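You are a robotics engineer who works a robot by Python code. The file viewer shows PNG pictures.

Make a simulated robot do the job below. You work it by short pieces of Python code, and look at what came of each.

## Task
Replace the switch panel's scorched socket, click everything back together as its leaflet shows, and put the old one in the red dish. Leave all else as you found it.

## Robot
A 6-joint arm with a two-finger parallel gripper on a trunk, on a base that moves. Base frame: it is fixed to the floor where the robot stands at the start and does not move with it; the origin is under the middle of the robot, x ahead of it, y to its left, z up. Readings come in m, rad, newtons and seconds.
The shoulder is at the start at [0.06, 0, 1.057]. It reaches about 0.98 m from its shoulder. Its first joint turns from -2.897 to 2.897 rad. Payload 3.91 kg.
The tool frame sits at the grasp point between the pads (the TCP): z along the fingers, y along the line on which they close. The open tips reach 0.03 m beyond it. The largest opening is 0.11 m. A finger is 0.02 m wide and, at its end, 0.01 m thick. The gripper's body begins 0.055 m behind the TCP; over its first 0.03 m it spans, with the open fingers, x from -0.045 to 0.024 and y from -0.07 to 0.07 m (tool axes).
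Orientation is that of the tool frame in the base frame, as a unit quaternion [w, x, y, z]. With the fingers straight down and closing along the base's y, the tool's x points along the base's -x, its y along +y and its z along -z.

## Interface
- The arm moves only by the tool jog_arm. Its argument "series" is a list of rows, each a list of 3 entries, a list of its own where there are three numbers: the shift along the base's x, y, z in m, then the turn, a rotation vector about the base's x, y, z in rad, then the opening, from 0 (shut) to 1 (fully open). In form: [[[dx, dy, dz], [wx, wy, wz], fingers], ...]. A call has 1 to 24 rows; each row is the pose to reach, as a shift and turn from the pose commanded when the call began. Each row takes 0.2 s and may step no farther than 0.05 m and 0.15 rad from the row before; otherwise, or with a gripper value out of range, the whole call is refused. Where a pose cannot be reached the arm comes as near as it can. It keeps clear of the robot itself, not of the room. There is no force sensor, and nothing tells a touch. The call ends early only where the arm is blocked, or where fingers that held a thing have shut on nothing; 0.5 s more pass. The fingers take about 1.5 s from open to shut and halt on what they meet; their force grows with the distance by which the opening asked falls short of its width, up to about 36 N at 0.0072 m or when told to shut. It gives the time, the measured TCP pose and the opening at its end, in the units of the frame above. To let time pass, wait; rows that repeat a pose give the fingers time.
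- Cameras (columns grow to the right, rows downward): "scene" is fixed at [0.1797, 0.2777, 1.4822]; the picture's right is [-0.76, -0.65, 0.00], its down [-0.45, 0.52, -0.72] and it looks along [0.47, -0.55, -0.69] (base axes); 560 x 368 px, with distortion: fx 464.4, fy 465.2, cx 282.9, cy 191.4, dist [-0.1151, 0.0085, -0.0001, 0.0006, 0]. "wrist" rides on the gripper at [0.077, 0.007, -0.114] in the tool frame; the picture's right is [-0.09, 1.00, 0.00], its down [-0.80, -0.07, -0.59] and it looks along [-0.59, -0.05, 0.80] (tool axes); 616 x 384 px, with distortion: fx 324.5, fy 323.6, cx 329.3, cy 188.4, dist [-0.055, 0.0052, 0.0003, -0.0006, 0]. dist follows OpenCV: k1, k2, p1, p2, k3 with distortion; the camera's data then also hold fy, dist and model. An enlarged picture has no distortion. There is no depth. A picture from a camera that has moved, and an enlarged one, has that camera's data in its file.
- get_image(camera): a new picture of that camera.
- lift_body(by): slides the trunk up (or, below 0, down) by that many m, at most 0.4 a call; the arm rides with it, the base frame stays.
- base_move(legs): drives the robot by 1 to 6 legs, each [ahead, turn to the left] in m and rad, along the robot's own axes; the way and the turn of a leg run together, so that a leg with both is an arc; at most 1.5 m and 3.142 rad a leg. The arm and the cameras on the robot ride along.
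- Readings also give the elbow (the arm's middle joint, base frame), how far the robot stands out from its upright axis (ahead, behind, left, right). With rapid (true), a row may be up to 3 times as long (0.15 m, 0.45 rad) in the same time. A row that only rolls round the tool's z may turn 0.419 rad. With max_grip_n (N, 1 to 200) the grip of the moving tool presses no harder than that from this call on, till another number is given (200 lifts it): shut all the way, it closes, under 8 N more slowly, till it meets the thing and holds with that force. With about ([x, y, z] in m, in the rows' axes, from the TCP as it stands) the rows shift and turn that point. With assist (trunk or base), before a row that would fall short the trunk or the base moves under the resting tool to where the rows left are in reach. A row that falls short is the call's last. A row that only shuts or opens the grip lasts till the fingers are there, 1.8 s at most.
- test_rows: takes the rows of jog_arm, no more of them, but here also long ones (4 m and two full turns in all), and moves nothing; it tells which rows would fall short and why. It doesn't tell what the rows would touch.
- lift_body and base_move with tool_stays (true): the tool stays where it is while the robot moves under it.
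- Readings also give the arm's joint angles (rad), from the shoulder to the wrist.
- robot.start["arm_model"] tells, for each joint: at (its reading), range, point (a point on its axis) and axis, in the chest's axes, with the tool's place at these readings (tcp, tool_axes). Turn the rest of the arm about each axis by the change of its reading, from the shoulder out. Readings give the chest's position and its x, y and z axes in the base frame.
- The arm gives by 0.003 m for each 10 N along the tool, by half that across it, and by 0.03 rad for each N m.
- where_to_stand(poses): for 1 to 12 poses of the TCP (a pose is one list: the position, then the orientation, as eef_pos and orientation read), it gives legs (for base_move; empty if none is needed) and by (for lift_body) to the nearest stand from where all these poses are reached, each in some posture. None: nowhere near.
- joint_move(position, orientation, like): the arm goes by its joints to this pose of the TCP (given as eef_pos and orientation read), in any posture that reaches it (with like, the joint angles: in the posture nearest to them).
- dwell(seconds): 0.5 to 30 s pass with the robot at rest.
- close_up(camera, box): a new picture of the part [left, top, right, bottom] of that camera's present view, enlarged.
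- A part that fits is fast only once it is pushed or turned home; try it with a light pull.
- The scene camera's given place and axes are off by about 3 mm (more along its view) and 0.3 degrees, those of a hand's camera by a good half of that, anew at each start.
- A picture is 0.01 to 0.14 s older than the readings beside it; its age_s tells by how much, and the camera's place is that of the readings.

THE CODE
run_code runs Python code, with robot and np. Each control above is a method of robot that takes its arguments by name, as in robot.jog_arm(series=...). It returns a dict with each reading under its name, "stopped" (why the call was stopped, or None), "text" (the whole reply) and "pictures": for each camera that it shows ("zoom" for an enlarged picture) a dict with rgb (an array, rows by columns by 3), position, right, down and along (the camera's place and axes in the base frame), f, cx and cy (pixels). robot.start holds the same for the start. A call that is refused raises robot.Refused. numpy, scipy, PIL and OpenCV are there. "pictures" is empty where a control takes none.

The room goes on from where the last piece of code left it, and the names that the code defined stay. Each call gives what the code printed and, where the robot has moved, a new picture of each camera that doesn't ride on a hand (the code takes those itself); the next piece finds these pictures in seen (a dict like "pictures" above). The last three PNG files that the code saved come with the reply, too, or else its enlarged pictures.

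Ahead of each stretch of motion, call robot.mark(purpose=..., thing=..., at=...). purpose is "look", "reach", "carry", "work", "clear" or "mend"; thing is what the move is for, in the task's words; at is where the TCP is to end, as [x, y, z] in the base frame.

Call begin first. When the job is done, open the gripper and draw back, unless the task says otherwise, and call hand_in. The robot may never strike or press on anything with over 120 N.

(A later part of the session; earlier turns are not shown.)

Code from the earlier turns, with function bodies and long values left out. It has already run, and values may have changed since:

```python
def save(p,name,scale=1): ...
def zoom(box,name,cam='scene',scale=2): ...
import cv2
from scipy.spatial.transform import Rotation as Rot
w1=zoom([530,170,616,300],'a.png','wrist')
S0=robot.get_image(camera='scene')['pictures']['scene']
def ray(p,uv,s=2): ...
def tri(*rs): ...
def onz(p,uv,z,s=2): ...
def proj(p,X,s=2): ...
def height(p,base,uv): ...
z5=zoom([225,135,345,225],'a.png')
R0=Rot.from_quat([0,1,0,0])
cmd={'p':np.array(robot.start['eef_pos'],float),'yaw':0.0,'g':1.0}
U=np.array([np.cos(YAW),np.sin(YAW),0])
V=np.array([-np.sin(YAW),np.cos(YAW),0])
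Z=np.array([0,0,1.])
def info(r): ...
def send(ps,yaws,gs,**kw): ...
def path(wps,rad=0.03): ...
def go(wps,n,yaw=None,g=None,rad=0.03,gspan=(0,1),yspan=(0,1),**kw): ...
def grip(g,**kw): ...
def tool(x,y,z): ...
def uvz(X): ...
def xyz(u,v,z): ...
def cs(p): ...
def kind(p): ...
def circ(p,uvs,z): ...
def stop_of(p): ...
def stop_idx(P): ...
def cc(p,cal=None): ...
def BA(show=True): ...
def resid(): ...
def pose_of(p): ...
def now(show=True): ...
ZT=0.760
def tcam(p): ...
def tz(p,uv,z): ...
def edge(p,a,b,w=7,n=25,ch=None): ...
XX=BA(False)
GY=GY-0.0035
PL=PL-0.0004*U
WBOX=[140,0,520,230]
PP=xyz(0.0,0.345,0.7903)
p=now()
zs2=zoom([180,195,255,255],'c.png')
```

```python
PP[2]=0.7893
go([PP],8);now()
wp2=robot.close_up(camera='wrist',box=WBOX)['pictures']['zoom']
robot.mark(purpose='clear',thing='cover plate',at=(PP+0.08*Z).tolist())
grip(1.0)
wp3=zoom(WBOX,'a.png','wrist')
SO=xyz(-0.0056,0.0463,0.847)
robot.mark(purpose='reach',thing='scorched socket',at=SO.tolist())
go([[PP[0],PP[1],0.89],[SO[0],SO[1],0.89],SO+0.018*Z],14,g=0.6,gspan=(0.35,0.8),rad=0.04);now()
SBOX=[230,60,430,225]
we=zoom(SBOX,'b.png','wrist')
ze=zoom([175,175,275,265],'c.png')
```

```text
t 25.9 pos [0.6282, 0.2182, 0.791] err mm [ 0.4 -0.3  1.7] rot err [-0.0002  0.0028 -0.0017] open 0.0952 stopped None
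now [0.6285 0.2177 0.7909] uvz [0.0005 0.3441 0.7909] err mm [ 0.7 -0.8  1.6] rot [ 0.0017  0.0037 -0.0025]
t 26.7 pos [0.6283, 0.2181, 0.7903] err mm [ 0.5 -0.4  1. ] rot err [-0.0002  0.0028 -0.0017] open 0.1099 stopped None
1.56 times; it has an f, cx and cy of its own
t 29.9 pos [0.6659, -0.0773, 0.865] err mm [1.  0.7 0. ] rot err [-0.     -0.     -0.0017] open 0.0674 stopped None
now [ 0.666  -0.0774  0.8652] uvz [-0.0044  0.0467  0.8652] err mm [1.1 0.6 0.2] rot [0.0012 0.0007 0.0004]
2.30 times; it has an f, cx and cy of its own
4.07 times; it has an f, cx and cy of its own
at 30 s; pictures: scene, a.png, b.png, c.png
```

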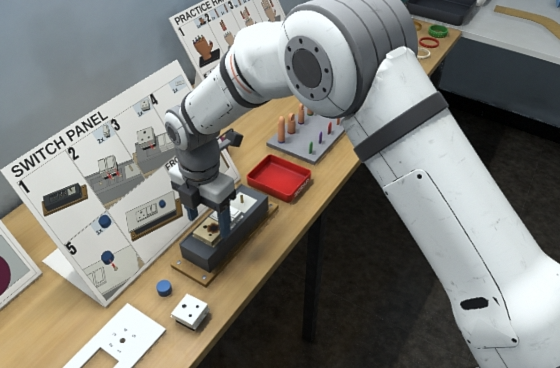

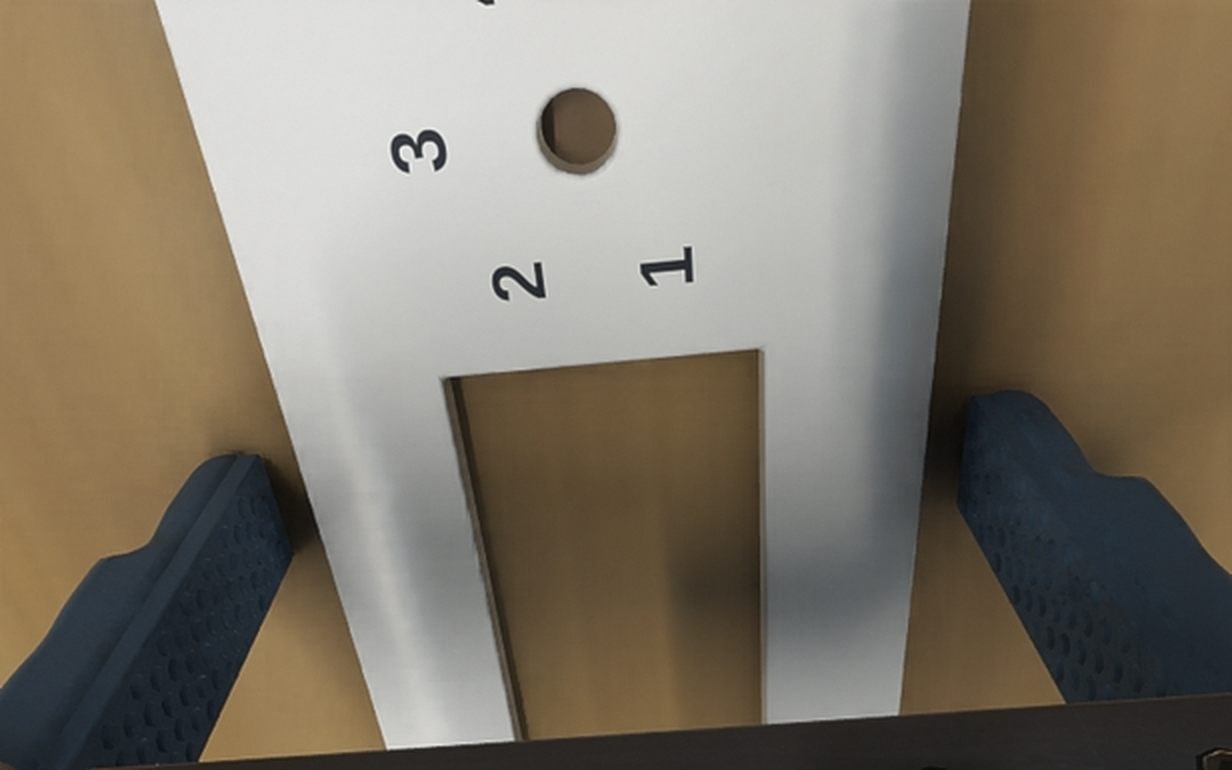

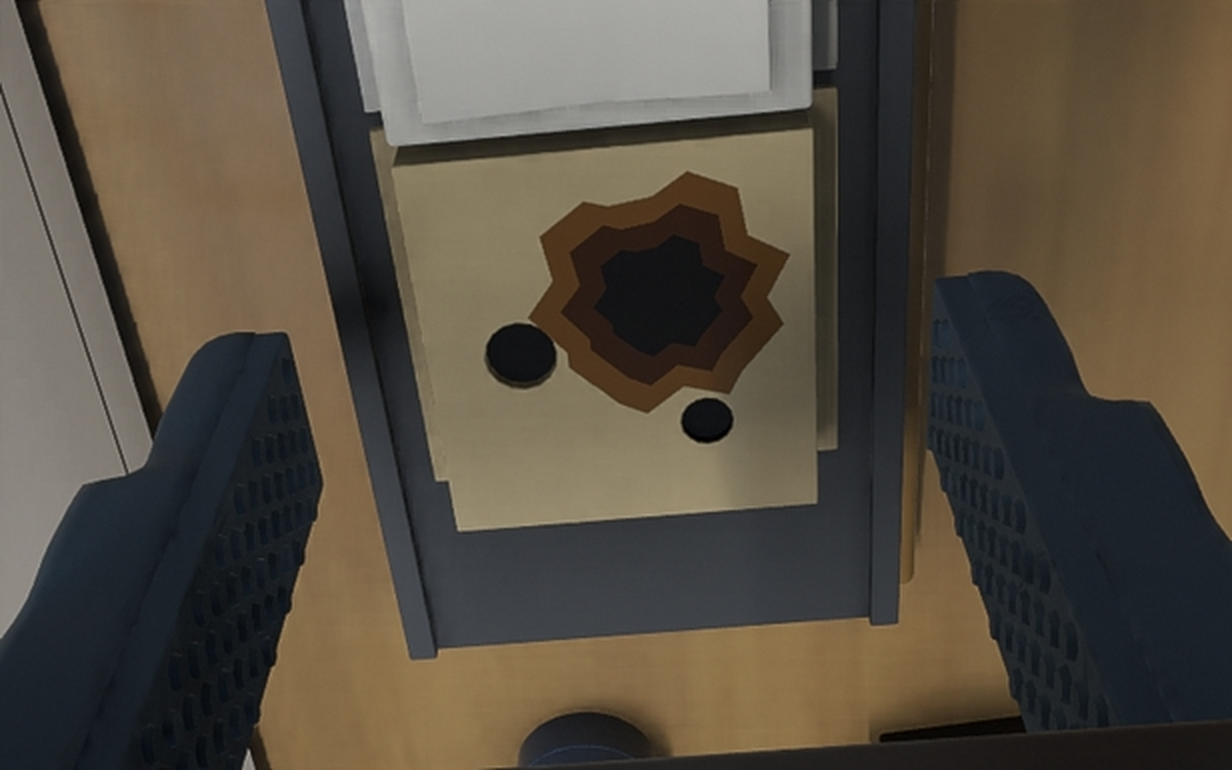

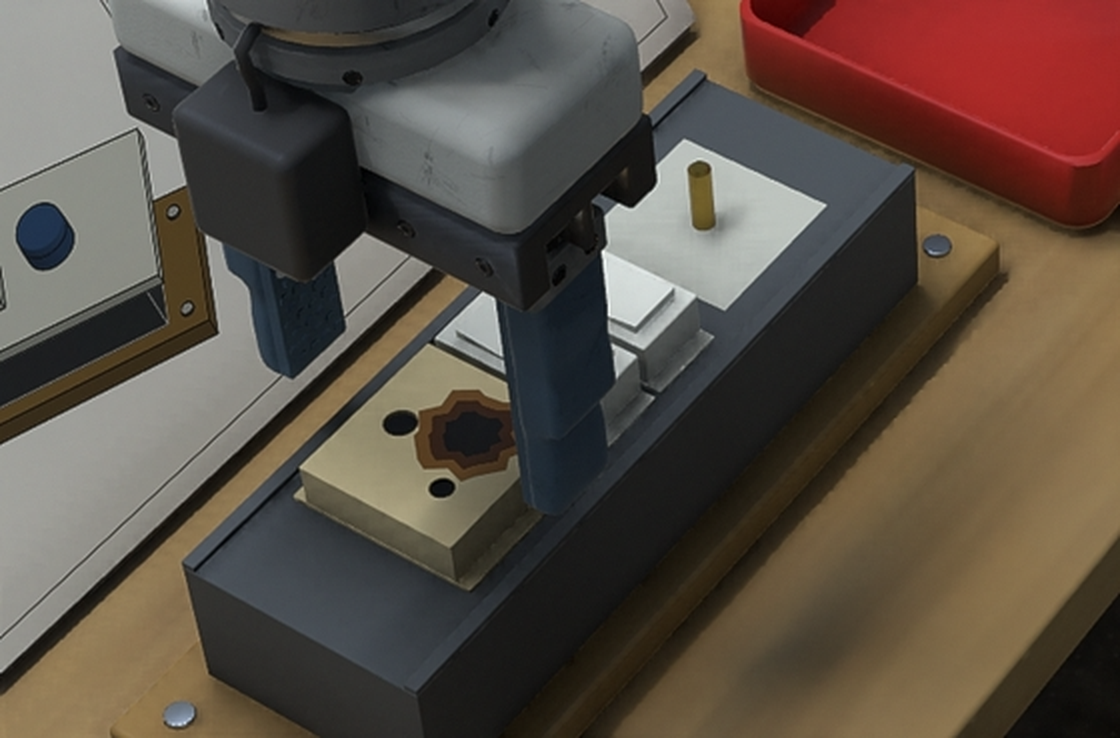

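```python
def isect(e1,e2):
    h=lambda q:np.r_[q,1];x=np.cross(np.cross(h(e1[0]),h(e1[1])),np.cross(h(e2[0]),h(e2[1])));return x[:2]/x[2]
def quad(p,cs_,w=5):
    cs_=np.array(cs_,float);es=[]
    for i in range(4):
        a,b=cs_[i],cs_[(i+1)%4];es.append(edge(p,a+0.06*(b-a),b-0.06*(b-a),w=w))
    return np.array([isect(es[i-1],es[i]) for i in range(4)])
def rect(p,q,z):
    X=np.array([tz(p,uv,z) for uv in q])
    wy=(np.linalg.norm(X[1]-X[0])+np.linalg.norm(X[2]-X[3]))/2;wx=(np.linalg.norm(X[0]-X[3])+np.linalg.norm(X[1]-X[2]))/2
    dy=X[1]-X[0]+X[2]-X[3];dx=X[0]-X[3]+X[1]-X[2]
    print('z',z,'ctr mm',(X.mean(0)*1000).round(2),'size y,x',round(wy*1000,2),round(wx*1000,2),'turn about tool z',round(np.arctan2(-dy[0],dy[1]),4),round(np.arctan2(dx[1],dx[0]),4))
    return X
q=quad(we,[(393,166),(812,128),(817,503),(458,531)]);print(q)
for z in (0.039,0.040,0.041): rect(we,q,z)
print([tz(we,uv,0.0505) for uv in edge(we,(267,5),(409,650))],[tz(we,uv,0.0505) for uv in edge(we,(915,5),(898,620))])
```

```text
[[390.3685 166.7461]
 [812.3586 127.9835]
 [816.7377 502.9257]
 [457.2924 531.2712]]
z 0.039 ctr mm [-0.02  0.48 39.  ] size y,x 44.89 46.92 turn about tool z -0.0053 -0.003
z 0.04 ctr mm [-0.53  0.45 40.  ] size y,x 45.18 47.22 turn about tool z -0.0053 -0.003
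z 0.041 ctr mm [-1.03  0.41 41.  ] size y,x 45.47 47.52 turn about tool z -0.0053 -0.003
[array([ 0.038 , -0.0344,  0.0505]), array([-0.0508, -0.0341,  0.0505])] [array([0.0319, 0.0351, 0.0505]), array([-0.0515,  0.0356,  0.0505])]
at 30 s; pictures: none, as the robot has not moved
```

```python
GYP=GY;GYS=GY+0.0025
SO=SO-0.00045*U+0.0003*V
go([SO],4,yaw=GYS,g=0.52)
robot.mark(purpose='work',thing='scorched socket: pull it out',at=(SO+0.04*Z).tolist())
grip(0.0);now()
wo0=zoom(SBOX,'a.png','wrist');wo0w=robot.close_up(camera='wrist',box=WBOX)['pictures']['zoom'];zo0=robot.close_up(camera='scene',box=[180,195,255,255])['pictures']['zoom']
go([SO+0.04*Z],9);now()
wo1=zoom(SBOX,'b.png','wrist');wo1w=robot.close_up(camera='wrist',box=WBOX)['pictures']['zoom']
zo1=zoom([180,195,255,255],'c.png')
```

```text
t 31.0 pos [0.6638, -0.0759, 0.8476] err mm [-0.6  1.8  0.6] rot err [-0.     -0.     -0.0042] open 0.0573 stopped None
t 32.1 pos [0.6644, -0.0784, 0.8484] err mm [ 0.  -0.7  1.4] rot err [-0.0028 -0.0002 -0.0042] open 0.0436 stopped None
now [ 0.6647 -0.0778  0.8505] uvz [-0.0057  0.0465  0.8505] err mm [ 0.4 -0.1  3.5] rot [-0.0006  0.0005 -0.0025]
2.30 times; it has an f, cx and cy of its own
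t 34.2 pos [0.6656, -0.0774, 0.8876] err mm [1.2 0.3 0.6] rot err [-0.0028 -0.0002 -0.0042] open 0.0436 stopped None
now [ 0.6649 -0.0761  0.8877] uvz [-0.0053  0.0482  0.8877] err mm [0.5 1.7 0.7] rot [-0.001  -0.0001 -0.0025]
2.30 times; it has an f, cx and cy of its own
6.11 times; it has an f, cx and cy of its own
at 34 s; pictures: scene, a.png, b.png, c.png
```

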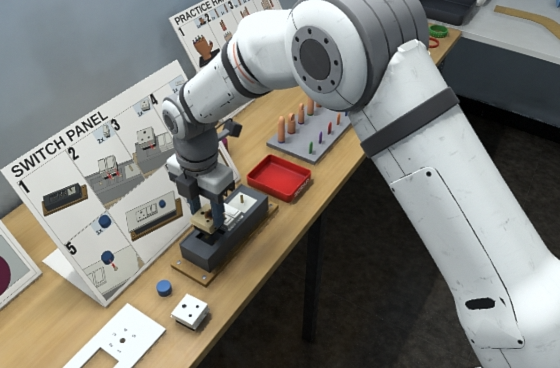

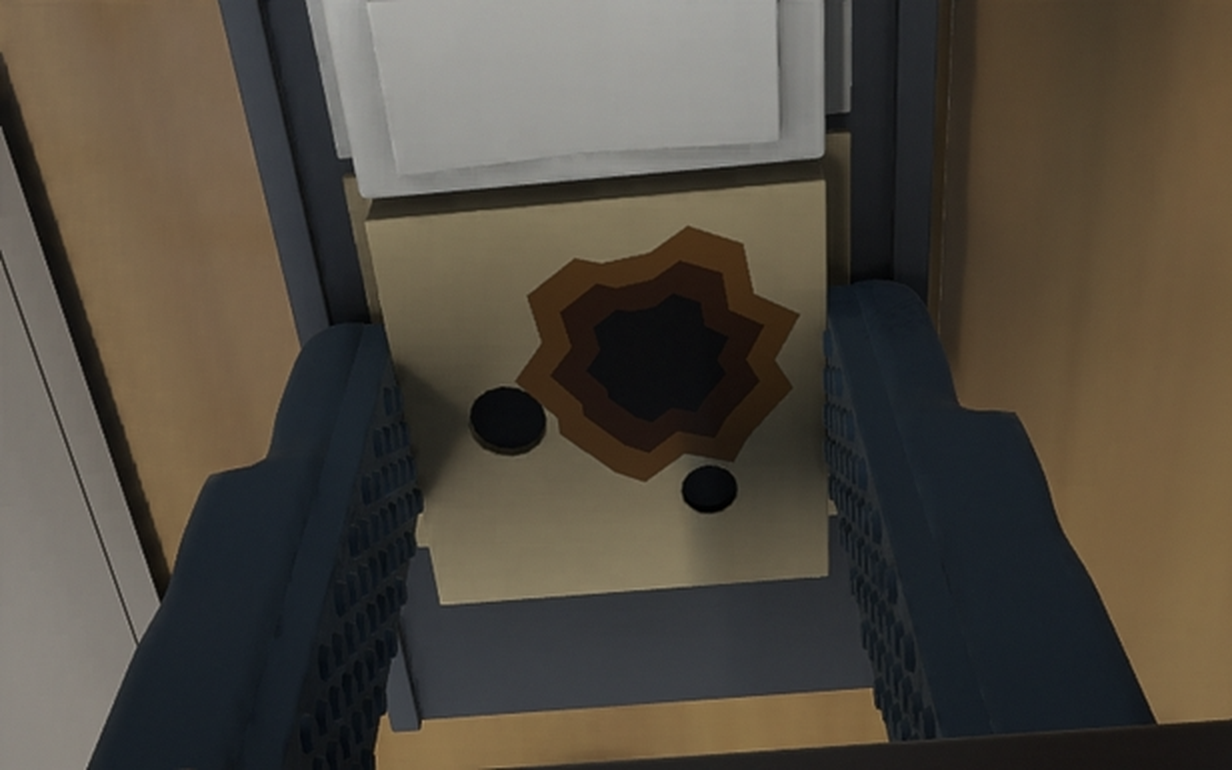

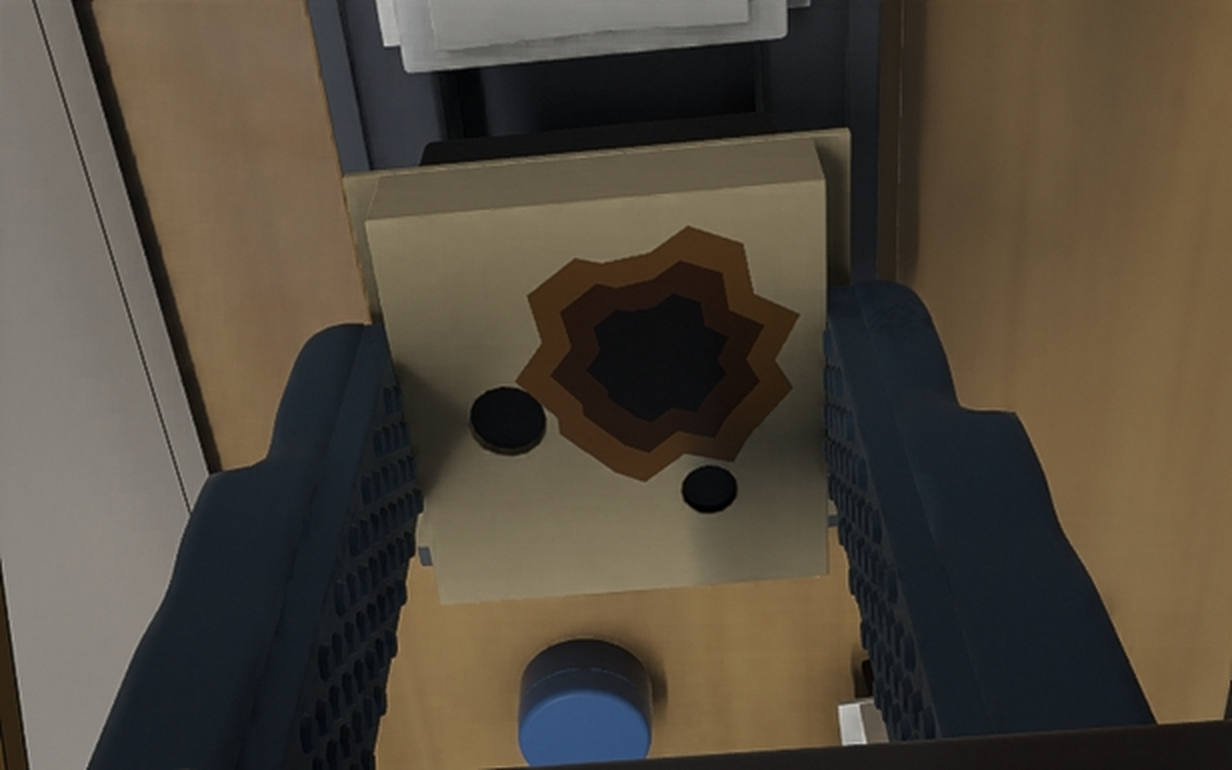

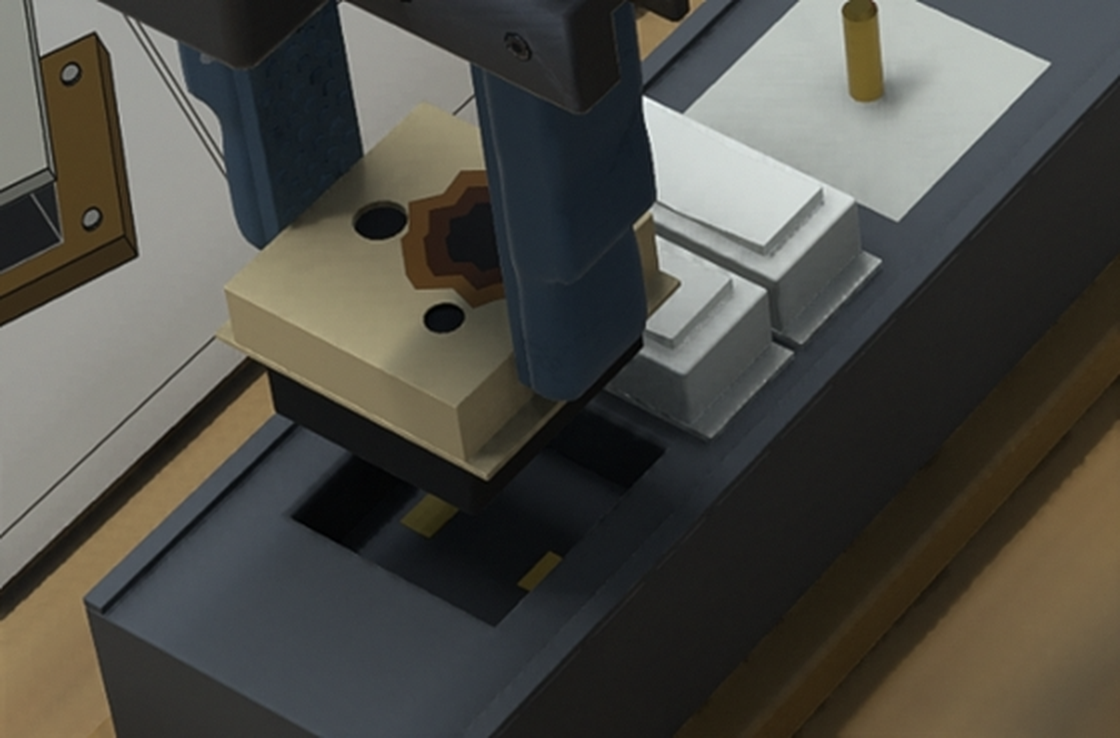

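```python
q=quad(wo1,[(367,221),(825,180),(827,575),(441,605)],w=4);print(q);QO=q
for z in (0.022,0.023): rect(wo1,q,z)
D=np.array([onz(cc(z5),uv,0.784) for uv in [(592,494),(775,297),(440,158),(245,338)]]);print([uvz(d) for d in D])
DC=D.mean(0);DC[2]=0.8145;print(DC,uvz(DC))
robot.mark(purpose='carry',thing='scorched socket to the red dish',at=DC.tolist())
go([cmd['p']+0.02*Z,[DC[0],DC[1],0.907],DC+0.005*Z],16,rad=0.04);now()
wg=zoom(WBOX,'a.png','wrist')
zg=zoom([235,130,325,210],'b.png')
```

```text
[[363.3002 220.3626]
 [825.0115 179.1589]
 [828.5995 575.5943]
 [442.1807 604.3259]]
z 0.022 ctr mm [ 1.06  0.05 22.  ] size y,x 44.61 46.69 turn about tool z -0.0038 -0.0071
z 0.023 ctr mm [ 0.5  0.  23. ] size y,x 44.93 47.03 turn about tool z -0.0038 -0.0071
[array([-0.0606, -0.1502,  0.784 ]), array([-0.0621, -0.2455,  0.784 ]), array([ 0.0516, -0.2466,  0.784 ]), array([ 0.0537, -0.1515,  0.784 ])]
[ 0.701  -0.32    0.8145] [-0.0044 -0.1984  0.8145]
t 37.9 pos [0.7004, -0.3187, 0.8197] err mm [-0.6  1.3  0.2] rot err [-0.0028 -0.0002 -0.0042] open 0.0436 stopped None
now [ 0.6997 -0.3187  0.8194] uvz [-0.0054 -0.1969  0.8194] err mm [-1.3  1.3 -0.1] rot [ 0.0003  0.0007 -0.0015]
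1.56 times; it has an f, cx and cy of its own
4.61 times; it has an f, cx and cy of its own
at 38 s; pictures: scene, a.png, b.png
```

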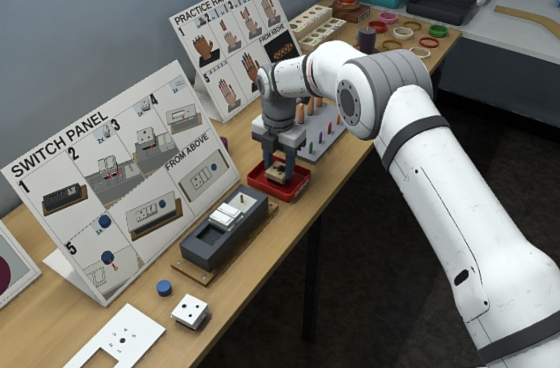

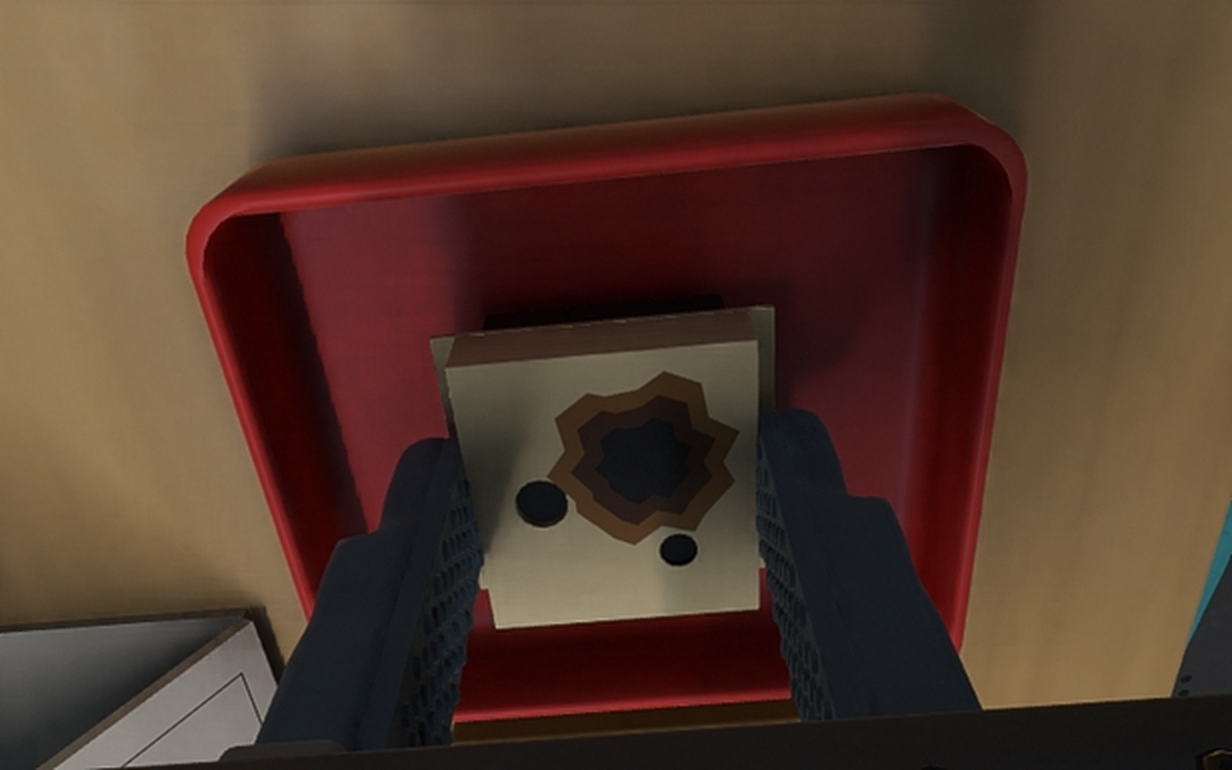

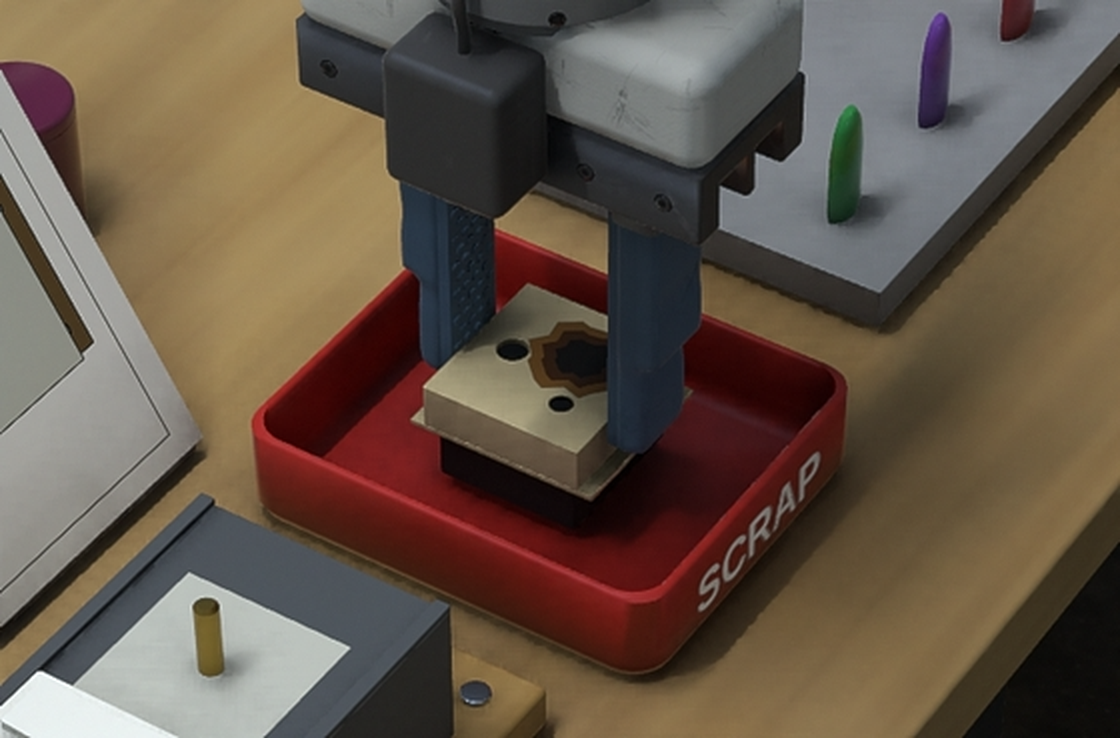

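```python
zpk=robot.close_up(camera='scene',box=[180,195,255,255])['pictures']['zoom'];save(zpk,'c.png',2)
go([DC],3)
robot.mark(purpose='clear',thing='scorched socket in the red dish',at=(DC+0.07*Z).tolist())
grip(0.58)
Q=np.array([XX[k] for k in ('+x-y','-x-y','-x+y','+x+y')]);NS=Q.mean(0);NS[2]=0.8103
d=Q[0]-Q[1]+Q[3]-Q[2];d2=Q[2]-Q[1]+Q[3]-Q[0];NY=(np.arctan2(d[1],d[0])+np.pi/2+np.arctan2(d2[1],d2[0]))/2;print(NS,np.degrees(NY))
robot.mark(purpose='reach',thing='new socket',at=NS.tolist())
go([[DC[0],DC[1],0.895],[NS[0],NS[1],0.895],NS+0.018*Z],17,yaw=NY,rad=0.04,yspan=(0.15,0.9));now()
wn=zoom(SBOX,'a.png','wrist')
zn=zoom([150,265,235,340],'b.png')
```

```text
t 38.6 pos [0.7007, -0.3186, 0.8167] err mm [-0.3  1.4  2.2] rot err [-0.0028 -0.0002 -0.0042] open 0.0436 stopped None
t 39.4 pos [0.7, -0.3207, 0.8162] err mm [-1.  -0.7  1.7] rot err [-0.0028 -0.0002 -0.0042] open 0.0638 stopped None
[0.5843 0.0541 0.8103] 102.626578383137
t 43.2 pos [0.585, 0.0538, 0.8278] err mm [ 0.7 -0.3 -0.5] rot err [ 0.0013  0.0016 -0.0006] open 0.0638 stopped None
now [0.5861 0.0551 0.8284] uvz [-0.0645  0.1893  0.8284] err mm [1.9 1.  0.1] rot [ 0.0028 -0.0001  0.0008]
2.30 times; it has an f, cx and cy of its own
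4.73 times; it has an f, cx and cy of its own
at 43 s; pictures: scene, c.png, a.png, b.png
```

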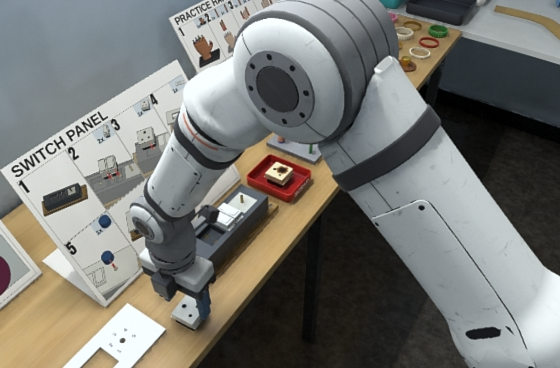

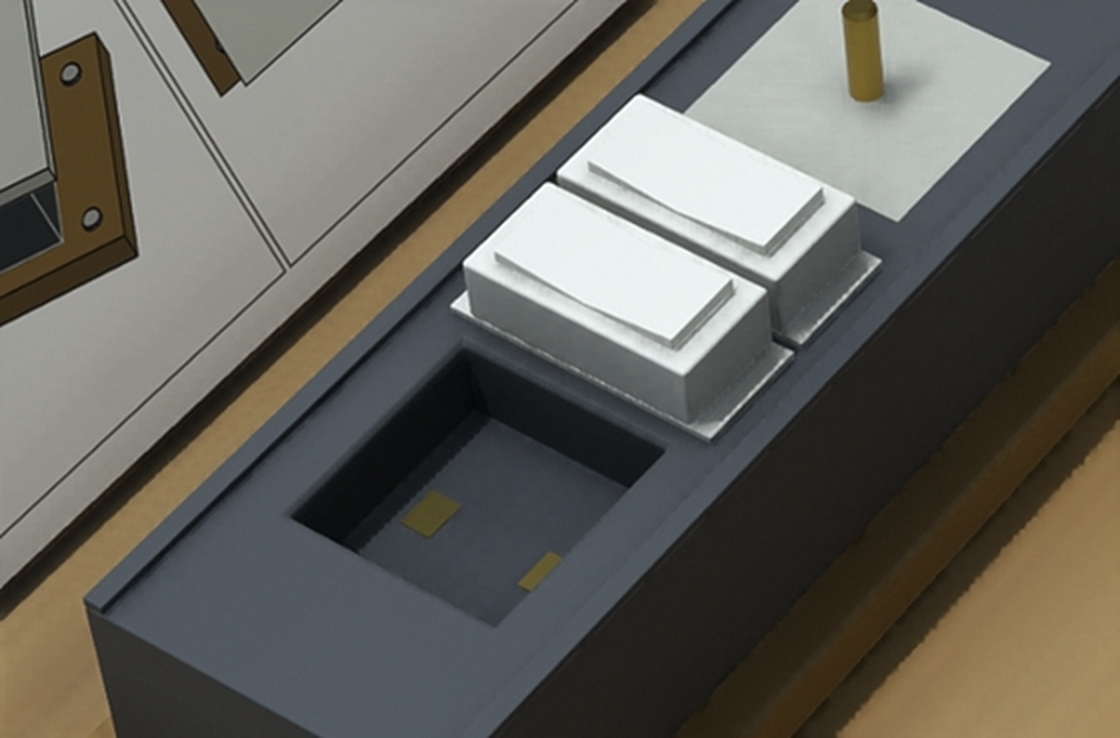

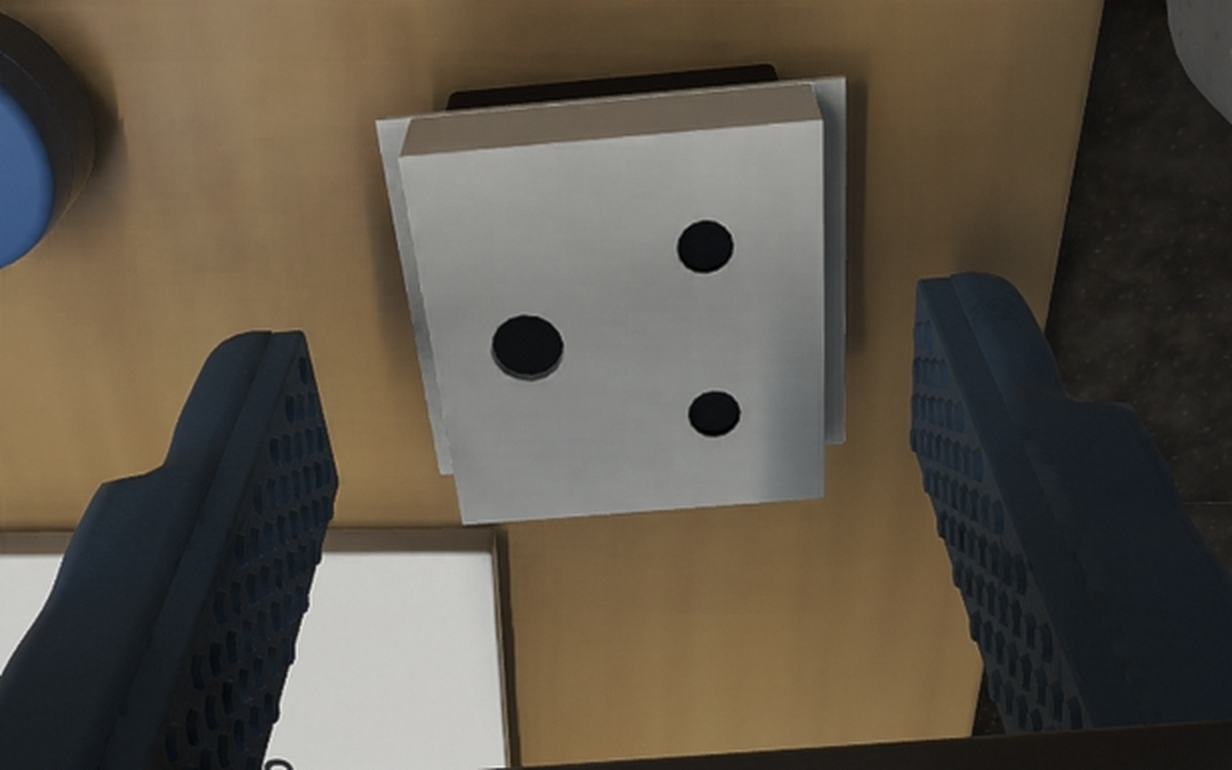

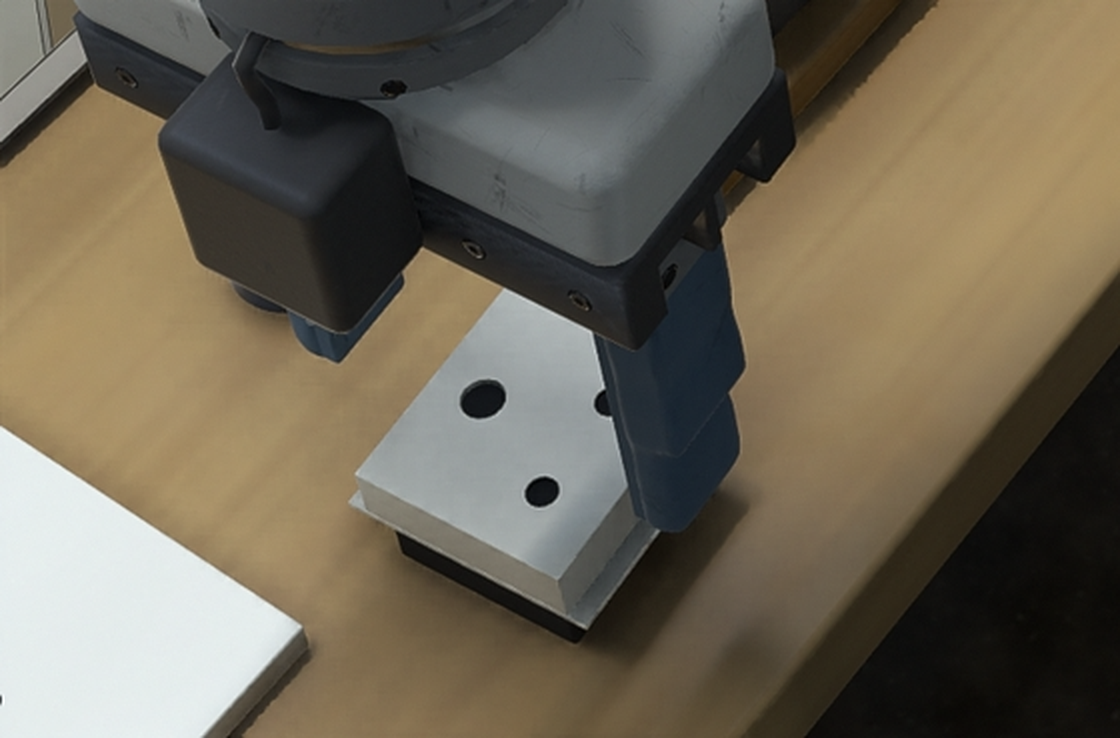

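```python
q=quad(wn,[(399,157),(822,120),(823,497),(463,524)],w=4)
X=rect(wn,q,0.0397);c=X.mean(0)
Rn=Rot.from_rotvec([0,0,NY])*R0
NS2=NS+Rn.apply([c[0]-0.0006,c[1],0]);print(NS2)
go([NS2],4,g=0.52)
grip(0.0);now()
wn0=zoom(SBOX,'c.png','wrist')
robot.mark(purpose='carry',thing='new socket to its pocket in the switch panel',at=SO.tolist())
go([[NS2[0],NS2[1],0.895],[SO[0],SO[1],0.895],SO+0.022*Z],13,yaw=GYS,rad=0.035,yspan=(0.15,0.85));now()
wn1=zoom(SBOX,'a.png','wrist');wn1w=robot.close_up(camera='wrist',box=WBOX)['pictures']['zoom']
zn1=zoom([180,195,255,255],'b.png')
```

```text
z 0.0397 ctr mm [ 0.52  1.39 39.7 ] size y,x 45.23 47.23 turn about tool z -0.0012 0.0013
[0.5829 0.0539 0.8103]
t 44.2 pos [0.5821, 0.0534, 0.8102] err mm [-0.8 -0.5 -0.1] rot err [-0.0003  0.0028 -0.0006] open 0.057 stopped None
t 45.3 pos [0.5836, 0.0542, 0.809] err mm [ 0.7  0.3 -1.3] rot err [-0.0003  0.0028 -0.0006] open 0.0438 stopped None
now [0.5822 0.0547 0.8107] uvz [-0.0685  0.1894  0.8107] err mm [-0.7  0.8  0.4] rot [ 0.001   0.0032 -0.0008]
2.30 times; it has an f, cx and cy of its own
t 48.4 pos [0.6646, -0.0775, 0.87] err mm [0.2 0.2 1. ] rot err [0.0026 0.003  0.0015] open 0.0438 stopped None
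now [ 0.6647 -0.0764  0.8694] uvz [-0.0055  0.0479  0.8694] err mm [0.3 1.3 0.4] rot [ 0.0063  0.0036 -0.0016]
2.30 times; it has an f, cx and cy of its own
6.11 times; it has an f, cx and cy of its own
at 48 s; pictures: scene, c.png, a.png, b.png
```

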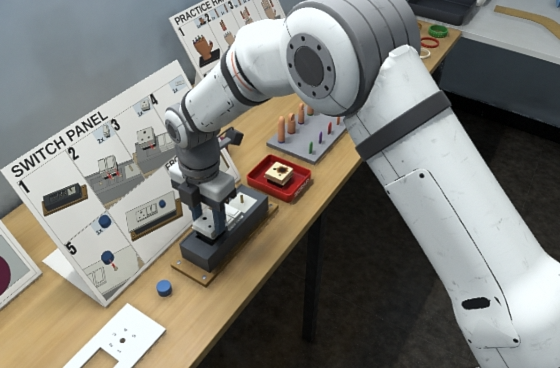

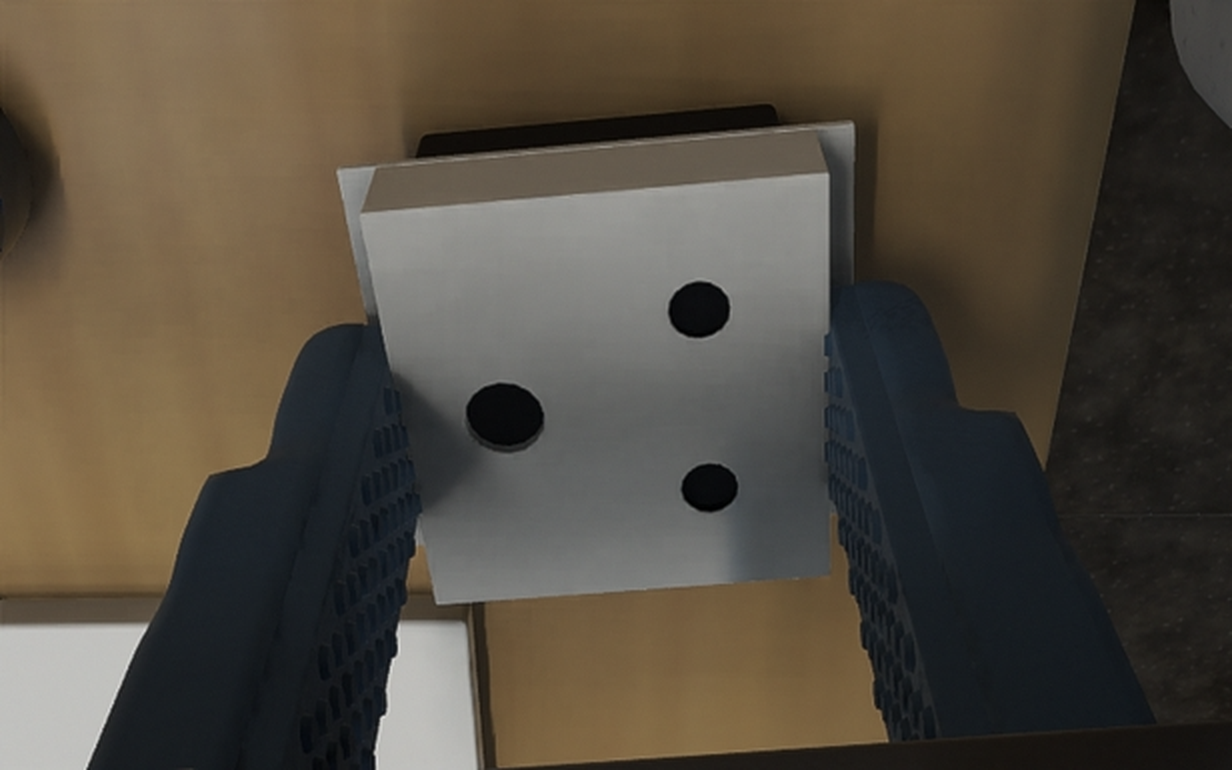

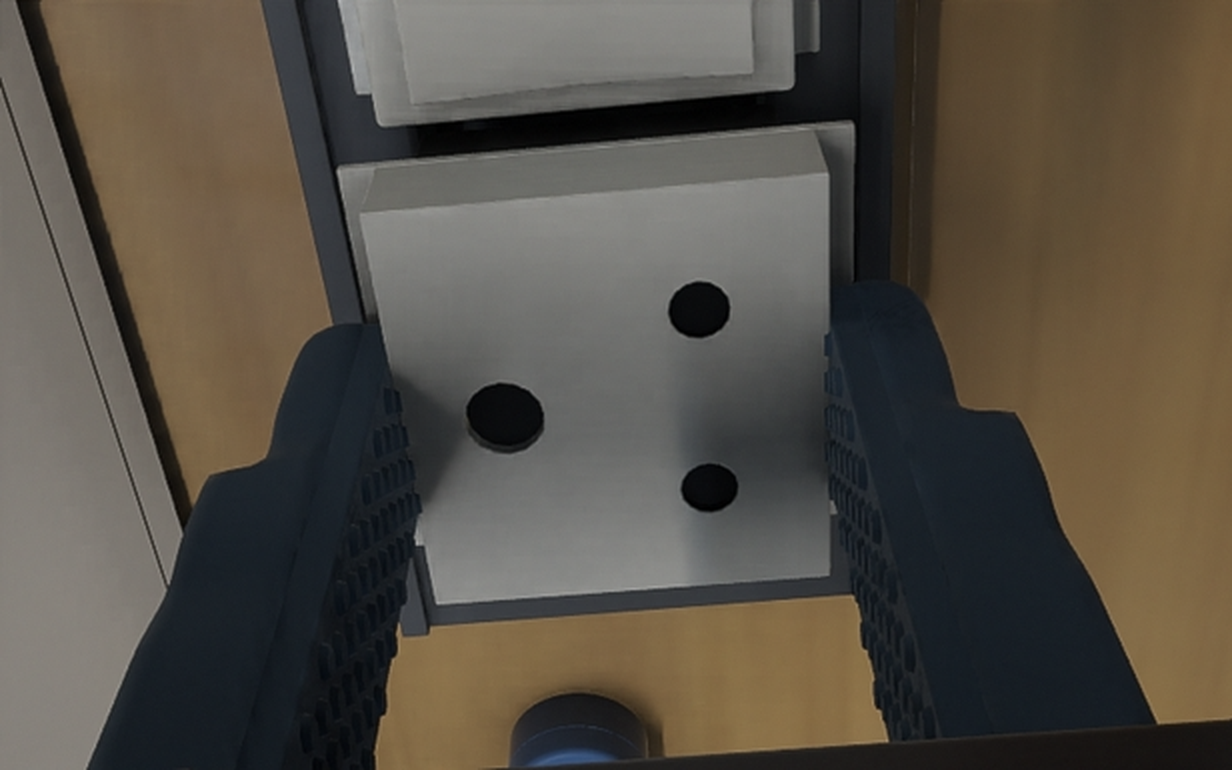

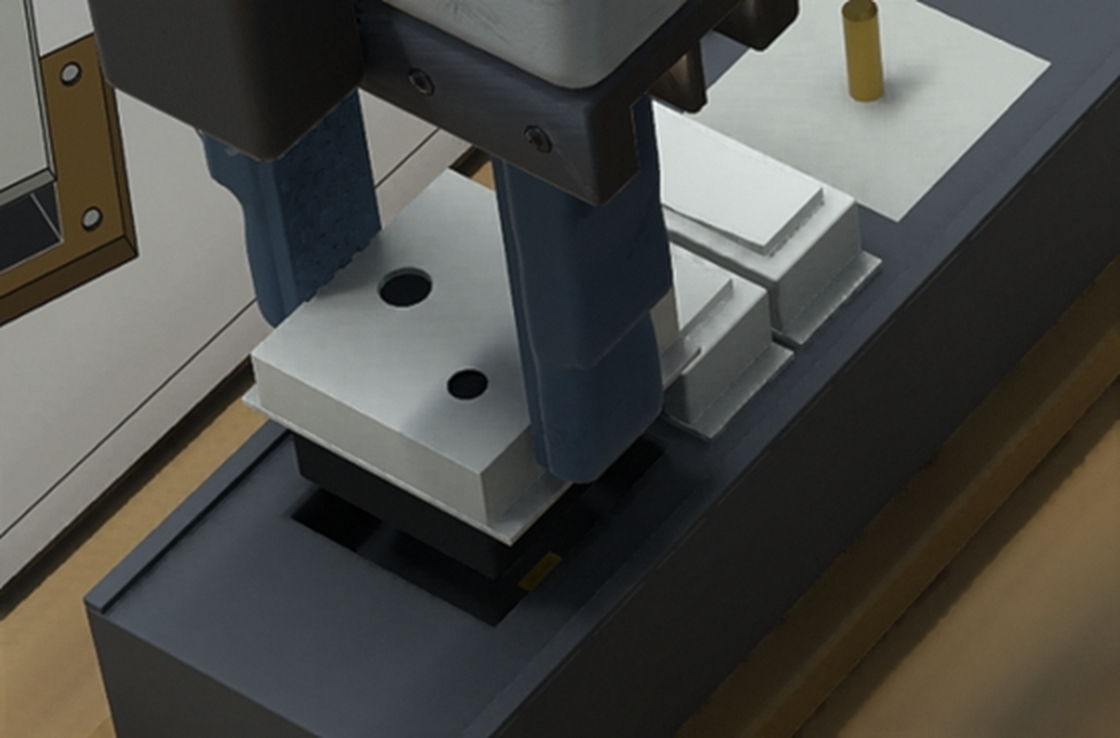

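```python
qn=quad(wn1,[(361,213),(828,173),(829,575),(436,604)],w=4)
qn0=quad(wn0,[(361,213),(828,173),(829,575),(436,604)],w=4);print(qn,qn0)
for z in (0.021,0.022): rect(wn1,qn,z);rect(wn1,[(361,213),(828,173),(829,575),(436,604)],z)
rect(wo1,[(367,221),(825,180),(827,575),(441,605)],0.0235)
def boxfeat(p,L,R_,SW,END,zs):
    L=edge(p,*L,ch=[1,0,0],w=5);R_=edge(p,*R_,ch=[1,0,-1],w=5);SW=edge(p,*SW,w=5);END=edge(p,*END,ch=[1,0,0],w=5)
    for z in zs:
        f=lambda e,zz:np.array([tz(p,uv,zz)[:2]*1000 for uv in e]).round(2).tolist()
        print(z,'L',f(L,z+0.0107),'R',f(R_,z+0.0107),'SW',f(SW,z),'END',f(END,z+0.0127))
boxfeat(we,((267,5),(409,650)),((915,5),(898,620)),((400,145),(800,108)),((450,647),(860,618)),[0.039,0.040])
boxfeat(wo0,((220,5),(297,335)),((938,5),(928,290)),((375,198),(810,158)),((430,718),(865,689)),[0.0225,0.0235])
boxfeat(wn1,((263,5),(330,315)),((897,5),(890,275)),((395,126),(780,90)),((440,624),(840,595)),[0.044,0.045,0.046])
for a,b in [((261,456),(251,353)),((486,575),(480,472)),((411,391),(405,286)),((473,487),(467,384))]:
    print([((uvz(onz(cc(zn1),b,0.8255+h))-uvz(onz(cc(zs2),a,0.8255)))*1000).round(2) for h in (0.022,0.023,0.024)])
```

```text
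[[358.4338 212.9972]
 [828.7966 172.3051]
 [828.8954 575.6364]
 [435.9146 604.4404]] [[358.5371 212.8194]
 [829.5253 171.9527]
 [826.97   575.7072]
 [435.9982 604.3785]]
z 0.021 ctr mm [ 1.98 -0.07 21.  ] size y,x 45.0 47.04 turn about tool z -0.0016 0.0006
z 0.021 ctr mm [ 1.99 -0.02 21.  ] size y,x 44.84 46.92 turn about tool z -0.0015 0.0021
z 0.022 ctr mm [ 1.42 -0.11 22.  ] size y,x 45.33 47.38 turn about tool z -0.0016 0.0006
z 0.022 ctr mm [ 1.44 -0.06 22.  ] size y,x 45.17 47.27 turn about tool z -0.0015 0.0021
z 0.0235 ctr mm [ 0.18 -0.02 23.5 ] size y,x 44.9 47.1 turn about tool z -0.006 0.0001
0.039 L [[38.17, -34.2], [-50.15, -33.92]] R [[32.1, 35.08], [-50.85, 35.33]] SW [[25.53, -20.6], [25.7, 21.59]] END [[-51.74, -28.25], [-51.48, 30.31]]
0.04 L [[37.93, -34.45], [-50.92, -34.17]] R [[31.82, 35.25], [-51.63, 35.5]] SW [[25.19, -20.77], [25.36, 21.69]] END [[-52.52, -28.46], [-52.25, 30.46]]
0.0225 L [[42.56, -34.64], [7.52, -34.54]] R [[36.5, 34.46], [6.79, 34.52]] SW [[26.28, -21.01], [26.47, 20.87]] END [[-50.84, -29.37], [-50.55, 28.76]]
0.0235 L [[42.32, -34.92], [7.05, -34.82]] R [[36.22, 34.65], [6.31, 34.71]] SW [[25.9, -21.21], [26.1, 20.98]] END [[-51.69, -29.61], [-51.4, 28.9]]
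0.044 L [[37.0, -35.88], [-0.31, -35.71]] R [[30.91, 33.76], [-1.09, 33.84]] SW [[26.0, -21.65], [26.19, 19.97]] END [[-51.39, -30.1], [-51.02, 28.12]]
0.045 L [[36.76, -36.13], [-0.77, -35.96]] R [[30.63, 33.92], [-1.55, 34.0]] SW [[25.68, -21.82], [25.86, 20.06]] END [[-52.14, -30.31], [-51.76, 28.24]]
0.046 L [[36.52, -36.38], [-1.23, -36.2]] R [[30.35, 34.08], [-2.02, 34.16]] SW [[25.35, -22.0], [25.54, 20.14]] END [[-52.89, -30.53], [-52.51, 28.37]]
[array([-0.21, -1.91, 22.  ]), array([-0.92, -1.28, 23.  ]), array([-1.64, -0.65, 24.  ])]
[array([-0.29, -1.93, 22.  ]), array([-0.93, -1.3 , 23.  ]), array([-1.57, -0.67, 24.  ])]
[array([-0.12, -2.38, 22.  ]), array([-0.82, -1.71, 23.  ]), array([-1.51, -1.05, 24.  ])]
[array([-0.29, -1.95, 22.  ]), array([-0.95, -1.3 , 23.  ]), array([-1.62, -0.66, 24.  ])]
at 48 s; pictures: none, as the robot has not moved
```

```python
SN=SO+0.001*U+0.0014*V;SN[2]=0.8458
go([SN+0.017*Z],3);now()
wn2=zoom(SBOX,'a.png','wrist')
zn2=zoom([180,195,255,255],'b.png')
def blob(p,uv,r=45,thr=None):
    im=cv2.resize(p['rgb'].astype(np.float32).mean(2),None,fx=2,fy=2,interpolation=cv2.INTER_CUBIC)
    x,y=int(uv[0]),int(uv[1]);s=im[y-r:y+r,x-r:x+r];t=(s.min()+np.percentile(s,80))/2 if thr is None else thr
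    from scipy.ndimage import label,center_of_mass
    l,n=label(s<t);m=l==l[r,r];cy,cx=center_of_mass(m);return np.array([x-r+cx,y-r+cy])
def track(p,q,uv,r=30,R=90):
    f=lambda a:cv2.resize(a['rgb'].astype(np.float32).mean(2),None,fx=2,fy=2,interpolation=cv2.INTER_CUBIC)
    A,B=f(p),f(q);x,y=int(round(uv[0])),int(round(uv[1]));T=A[y-r:y+r,x-r:x+r]
    y0,x0=max(0,y-r-R),max(0,x-r-R);S=B[y0:y+r+R,x0:x+r+R];m=cv2.matchTemplate(S,T,cv2.TM_CCOEFF_NORMED);j,i=np.unravel_index(m.argmax(),m.shape)
    sub=lambda a,b,c:0.5*(a-c)/(a-2*b+c)
    di=sub(*m[j,i-1:i+2]) if 0<i<m.shape[1]-1 else 0;dj=sub(*m[j-1:j+2,i]) if 0<j<m.shape[0]-1 else 0
    return np.array([x0+i+di+r+uv[0]-x,y0+j+dj+r+uv[1]-y])
for a,b in [((486,575),(480,472)),((473,487),(467,384))]:
    b=track(zn1,zn2,b);print(b,[((uvz(onz(cc(zn2),b,0.8255+h))-uvz(onz(cc(zs2),a,0.8255)))*1000).round(2) for h in (0.016,0.017,0.018)])
```

```text
t 49.2 pos [0.6651, -0.075, 0.8642] err mm [-0.1  1.2  1.4] rot err [0.0026 0.003  0.0015] open 0.0438 stopped None
now [ 0.6644 -0.0749  0.8651] uvz [-0.0056  0.0494  0.8651] err mm [-0.8  1.3  2.3] rot [ 0.0032  0.0011 -0.0018]
2.30 times; it has an f, cx and cy of its own
6.11 times; it has an f, cx and cy of its own
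[469.6116 498.0651] [array([ 1.61, -0.8 , 16.  ]), array([ 0.97, -0.18, 17.  ]), array([ 0.34,  0.44, 18.  ])]
[456.9301 410.3657] [array([ 1.56, -0.79, 16.  ]), array([ 0.9 , -0.15, 17.  ]), array([ 0.25,  0.49, 18.  ])]
at 49 s; pictures: scene, a.png, b.png
```

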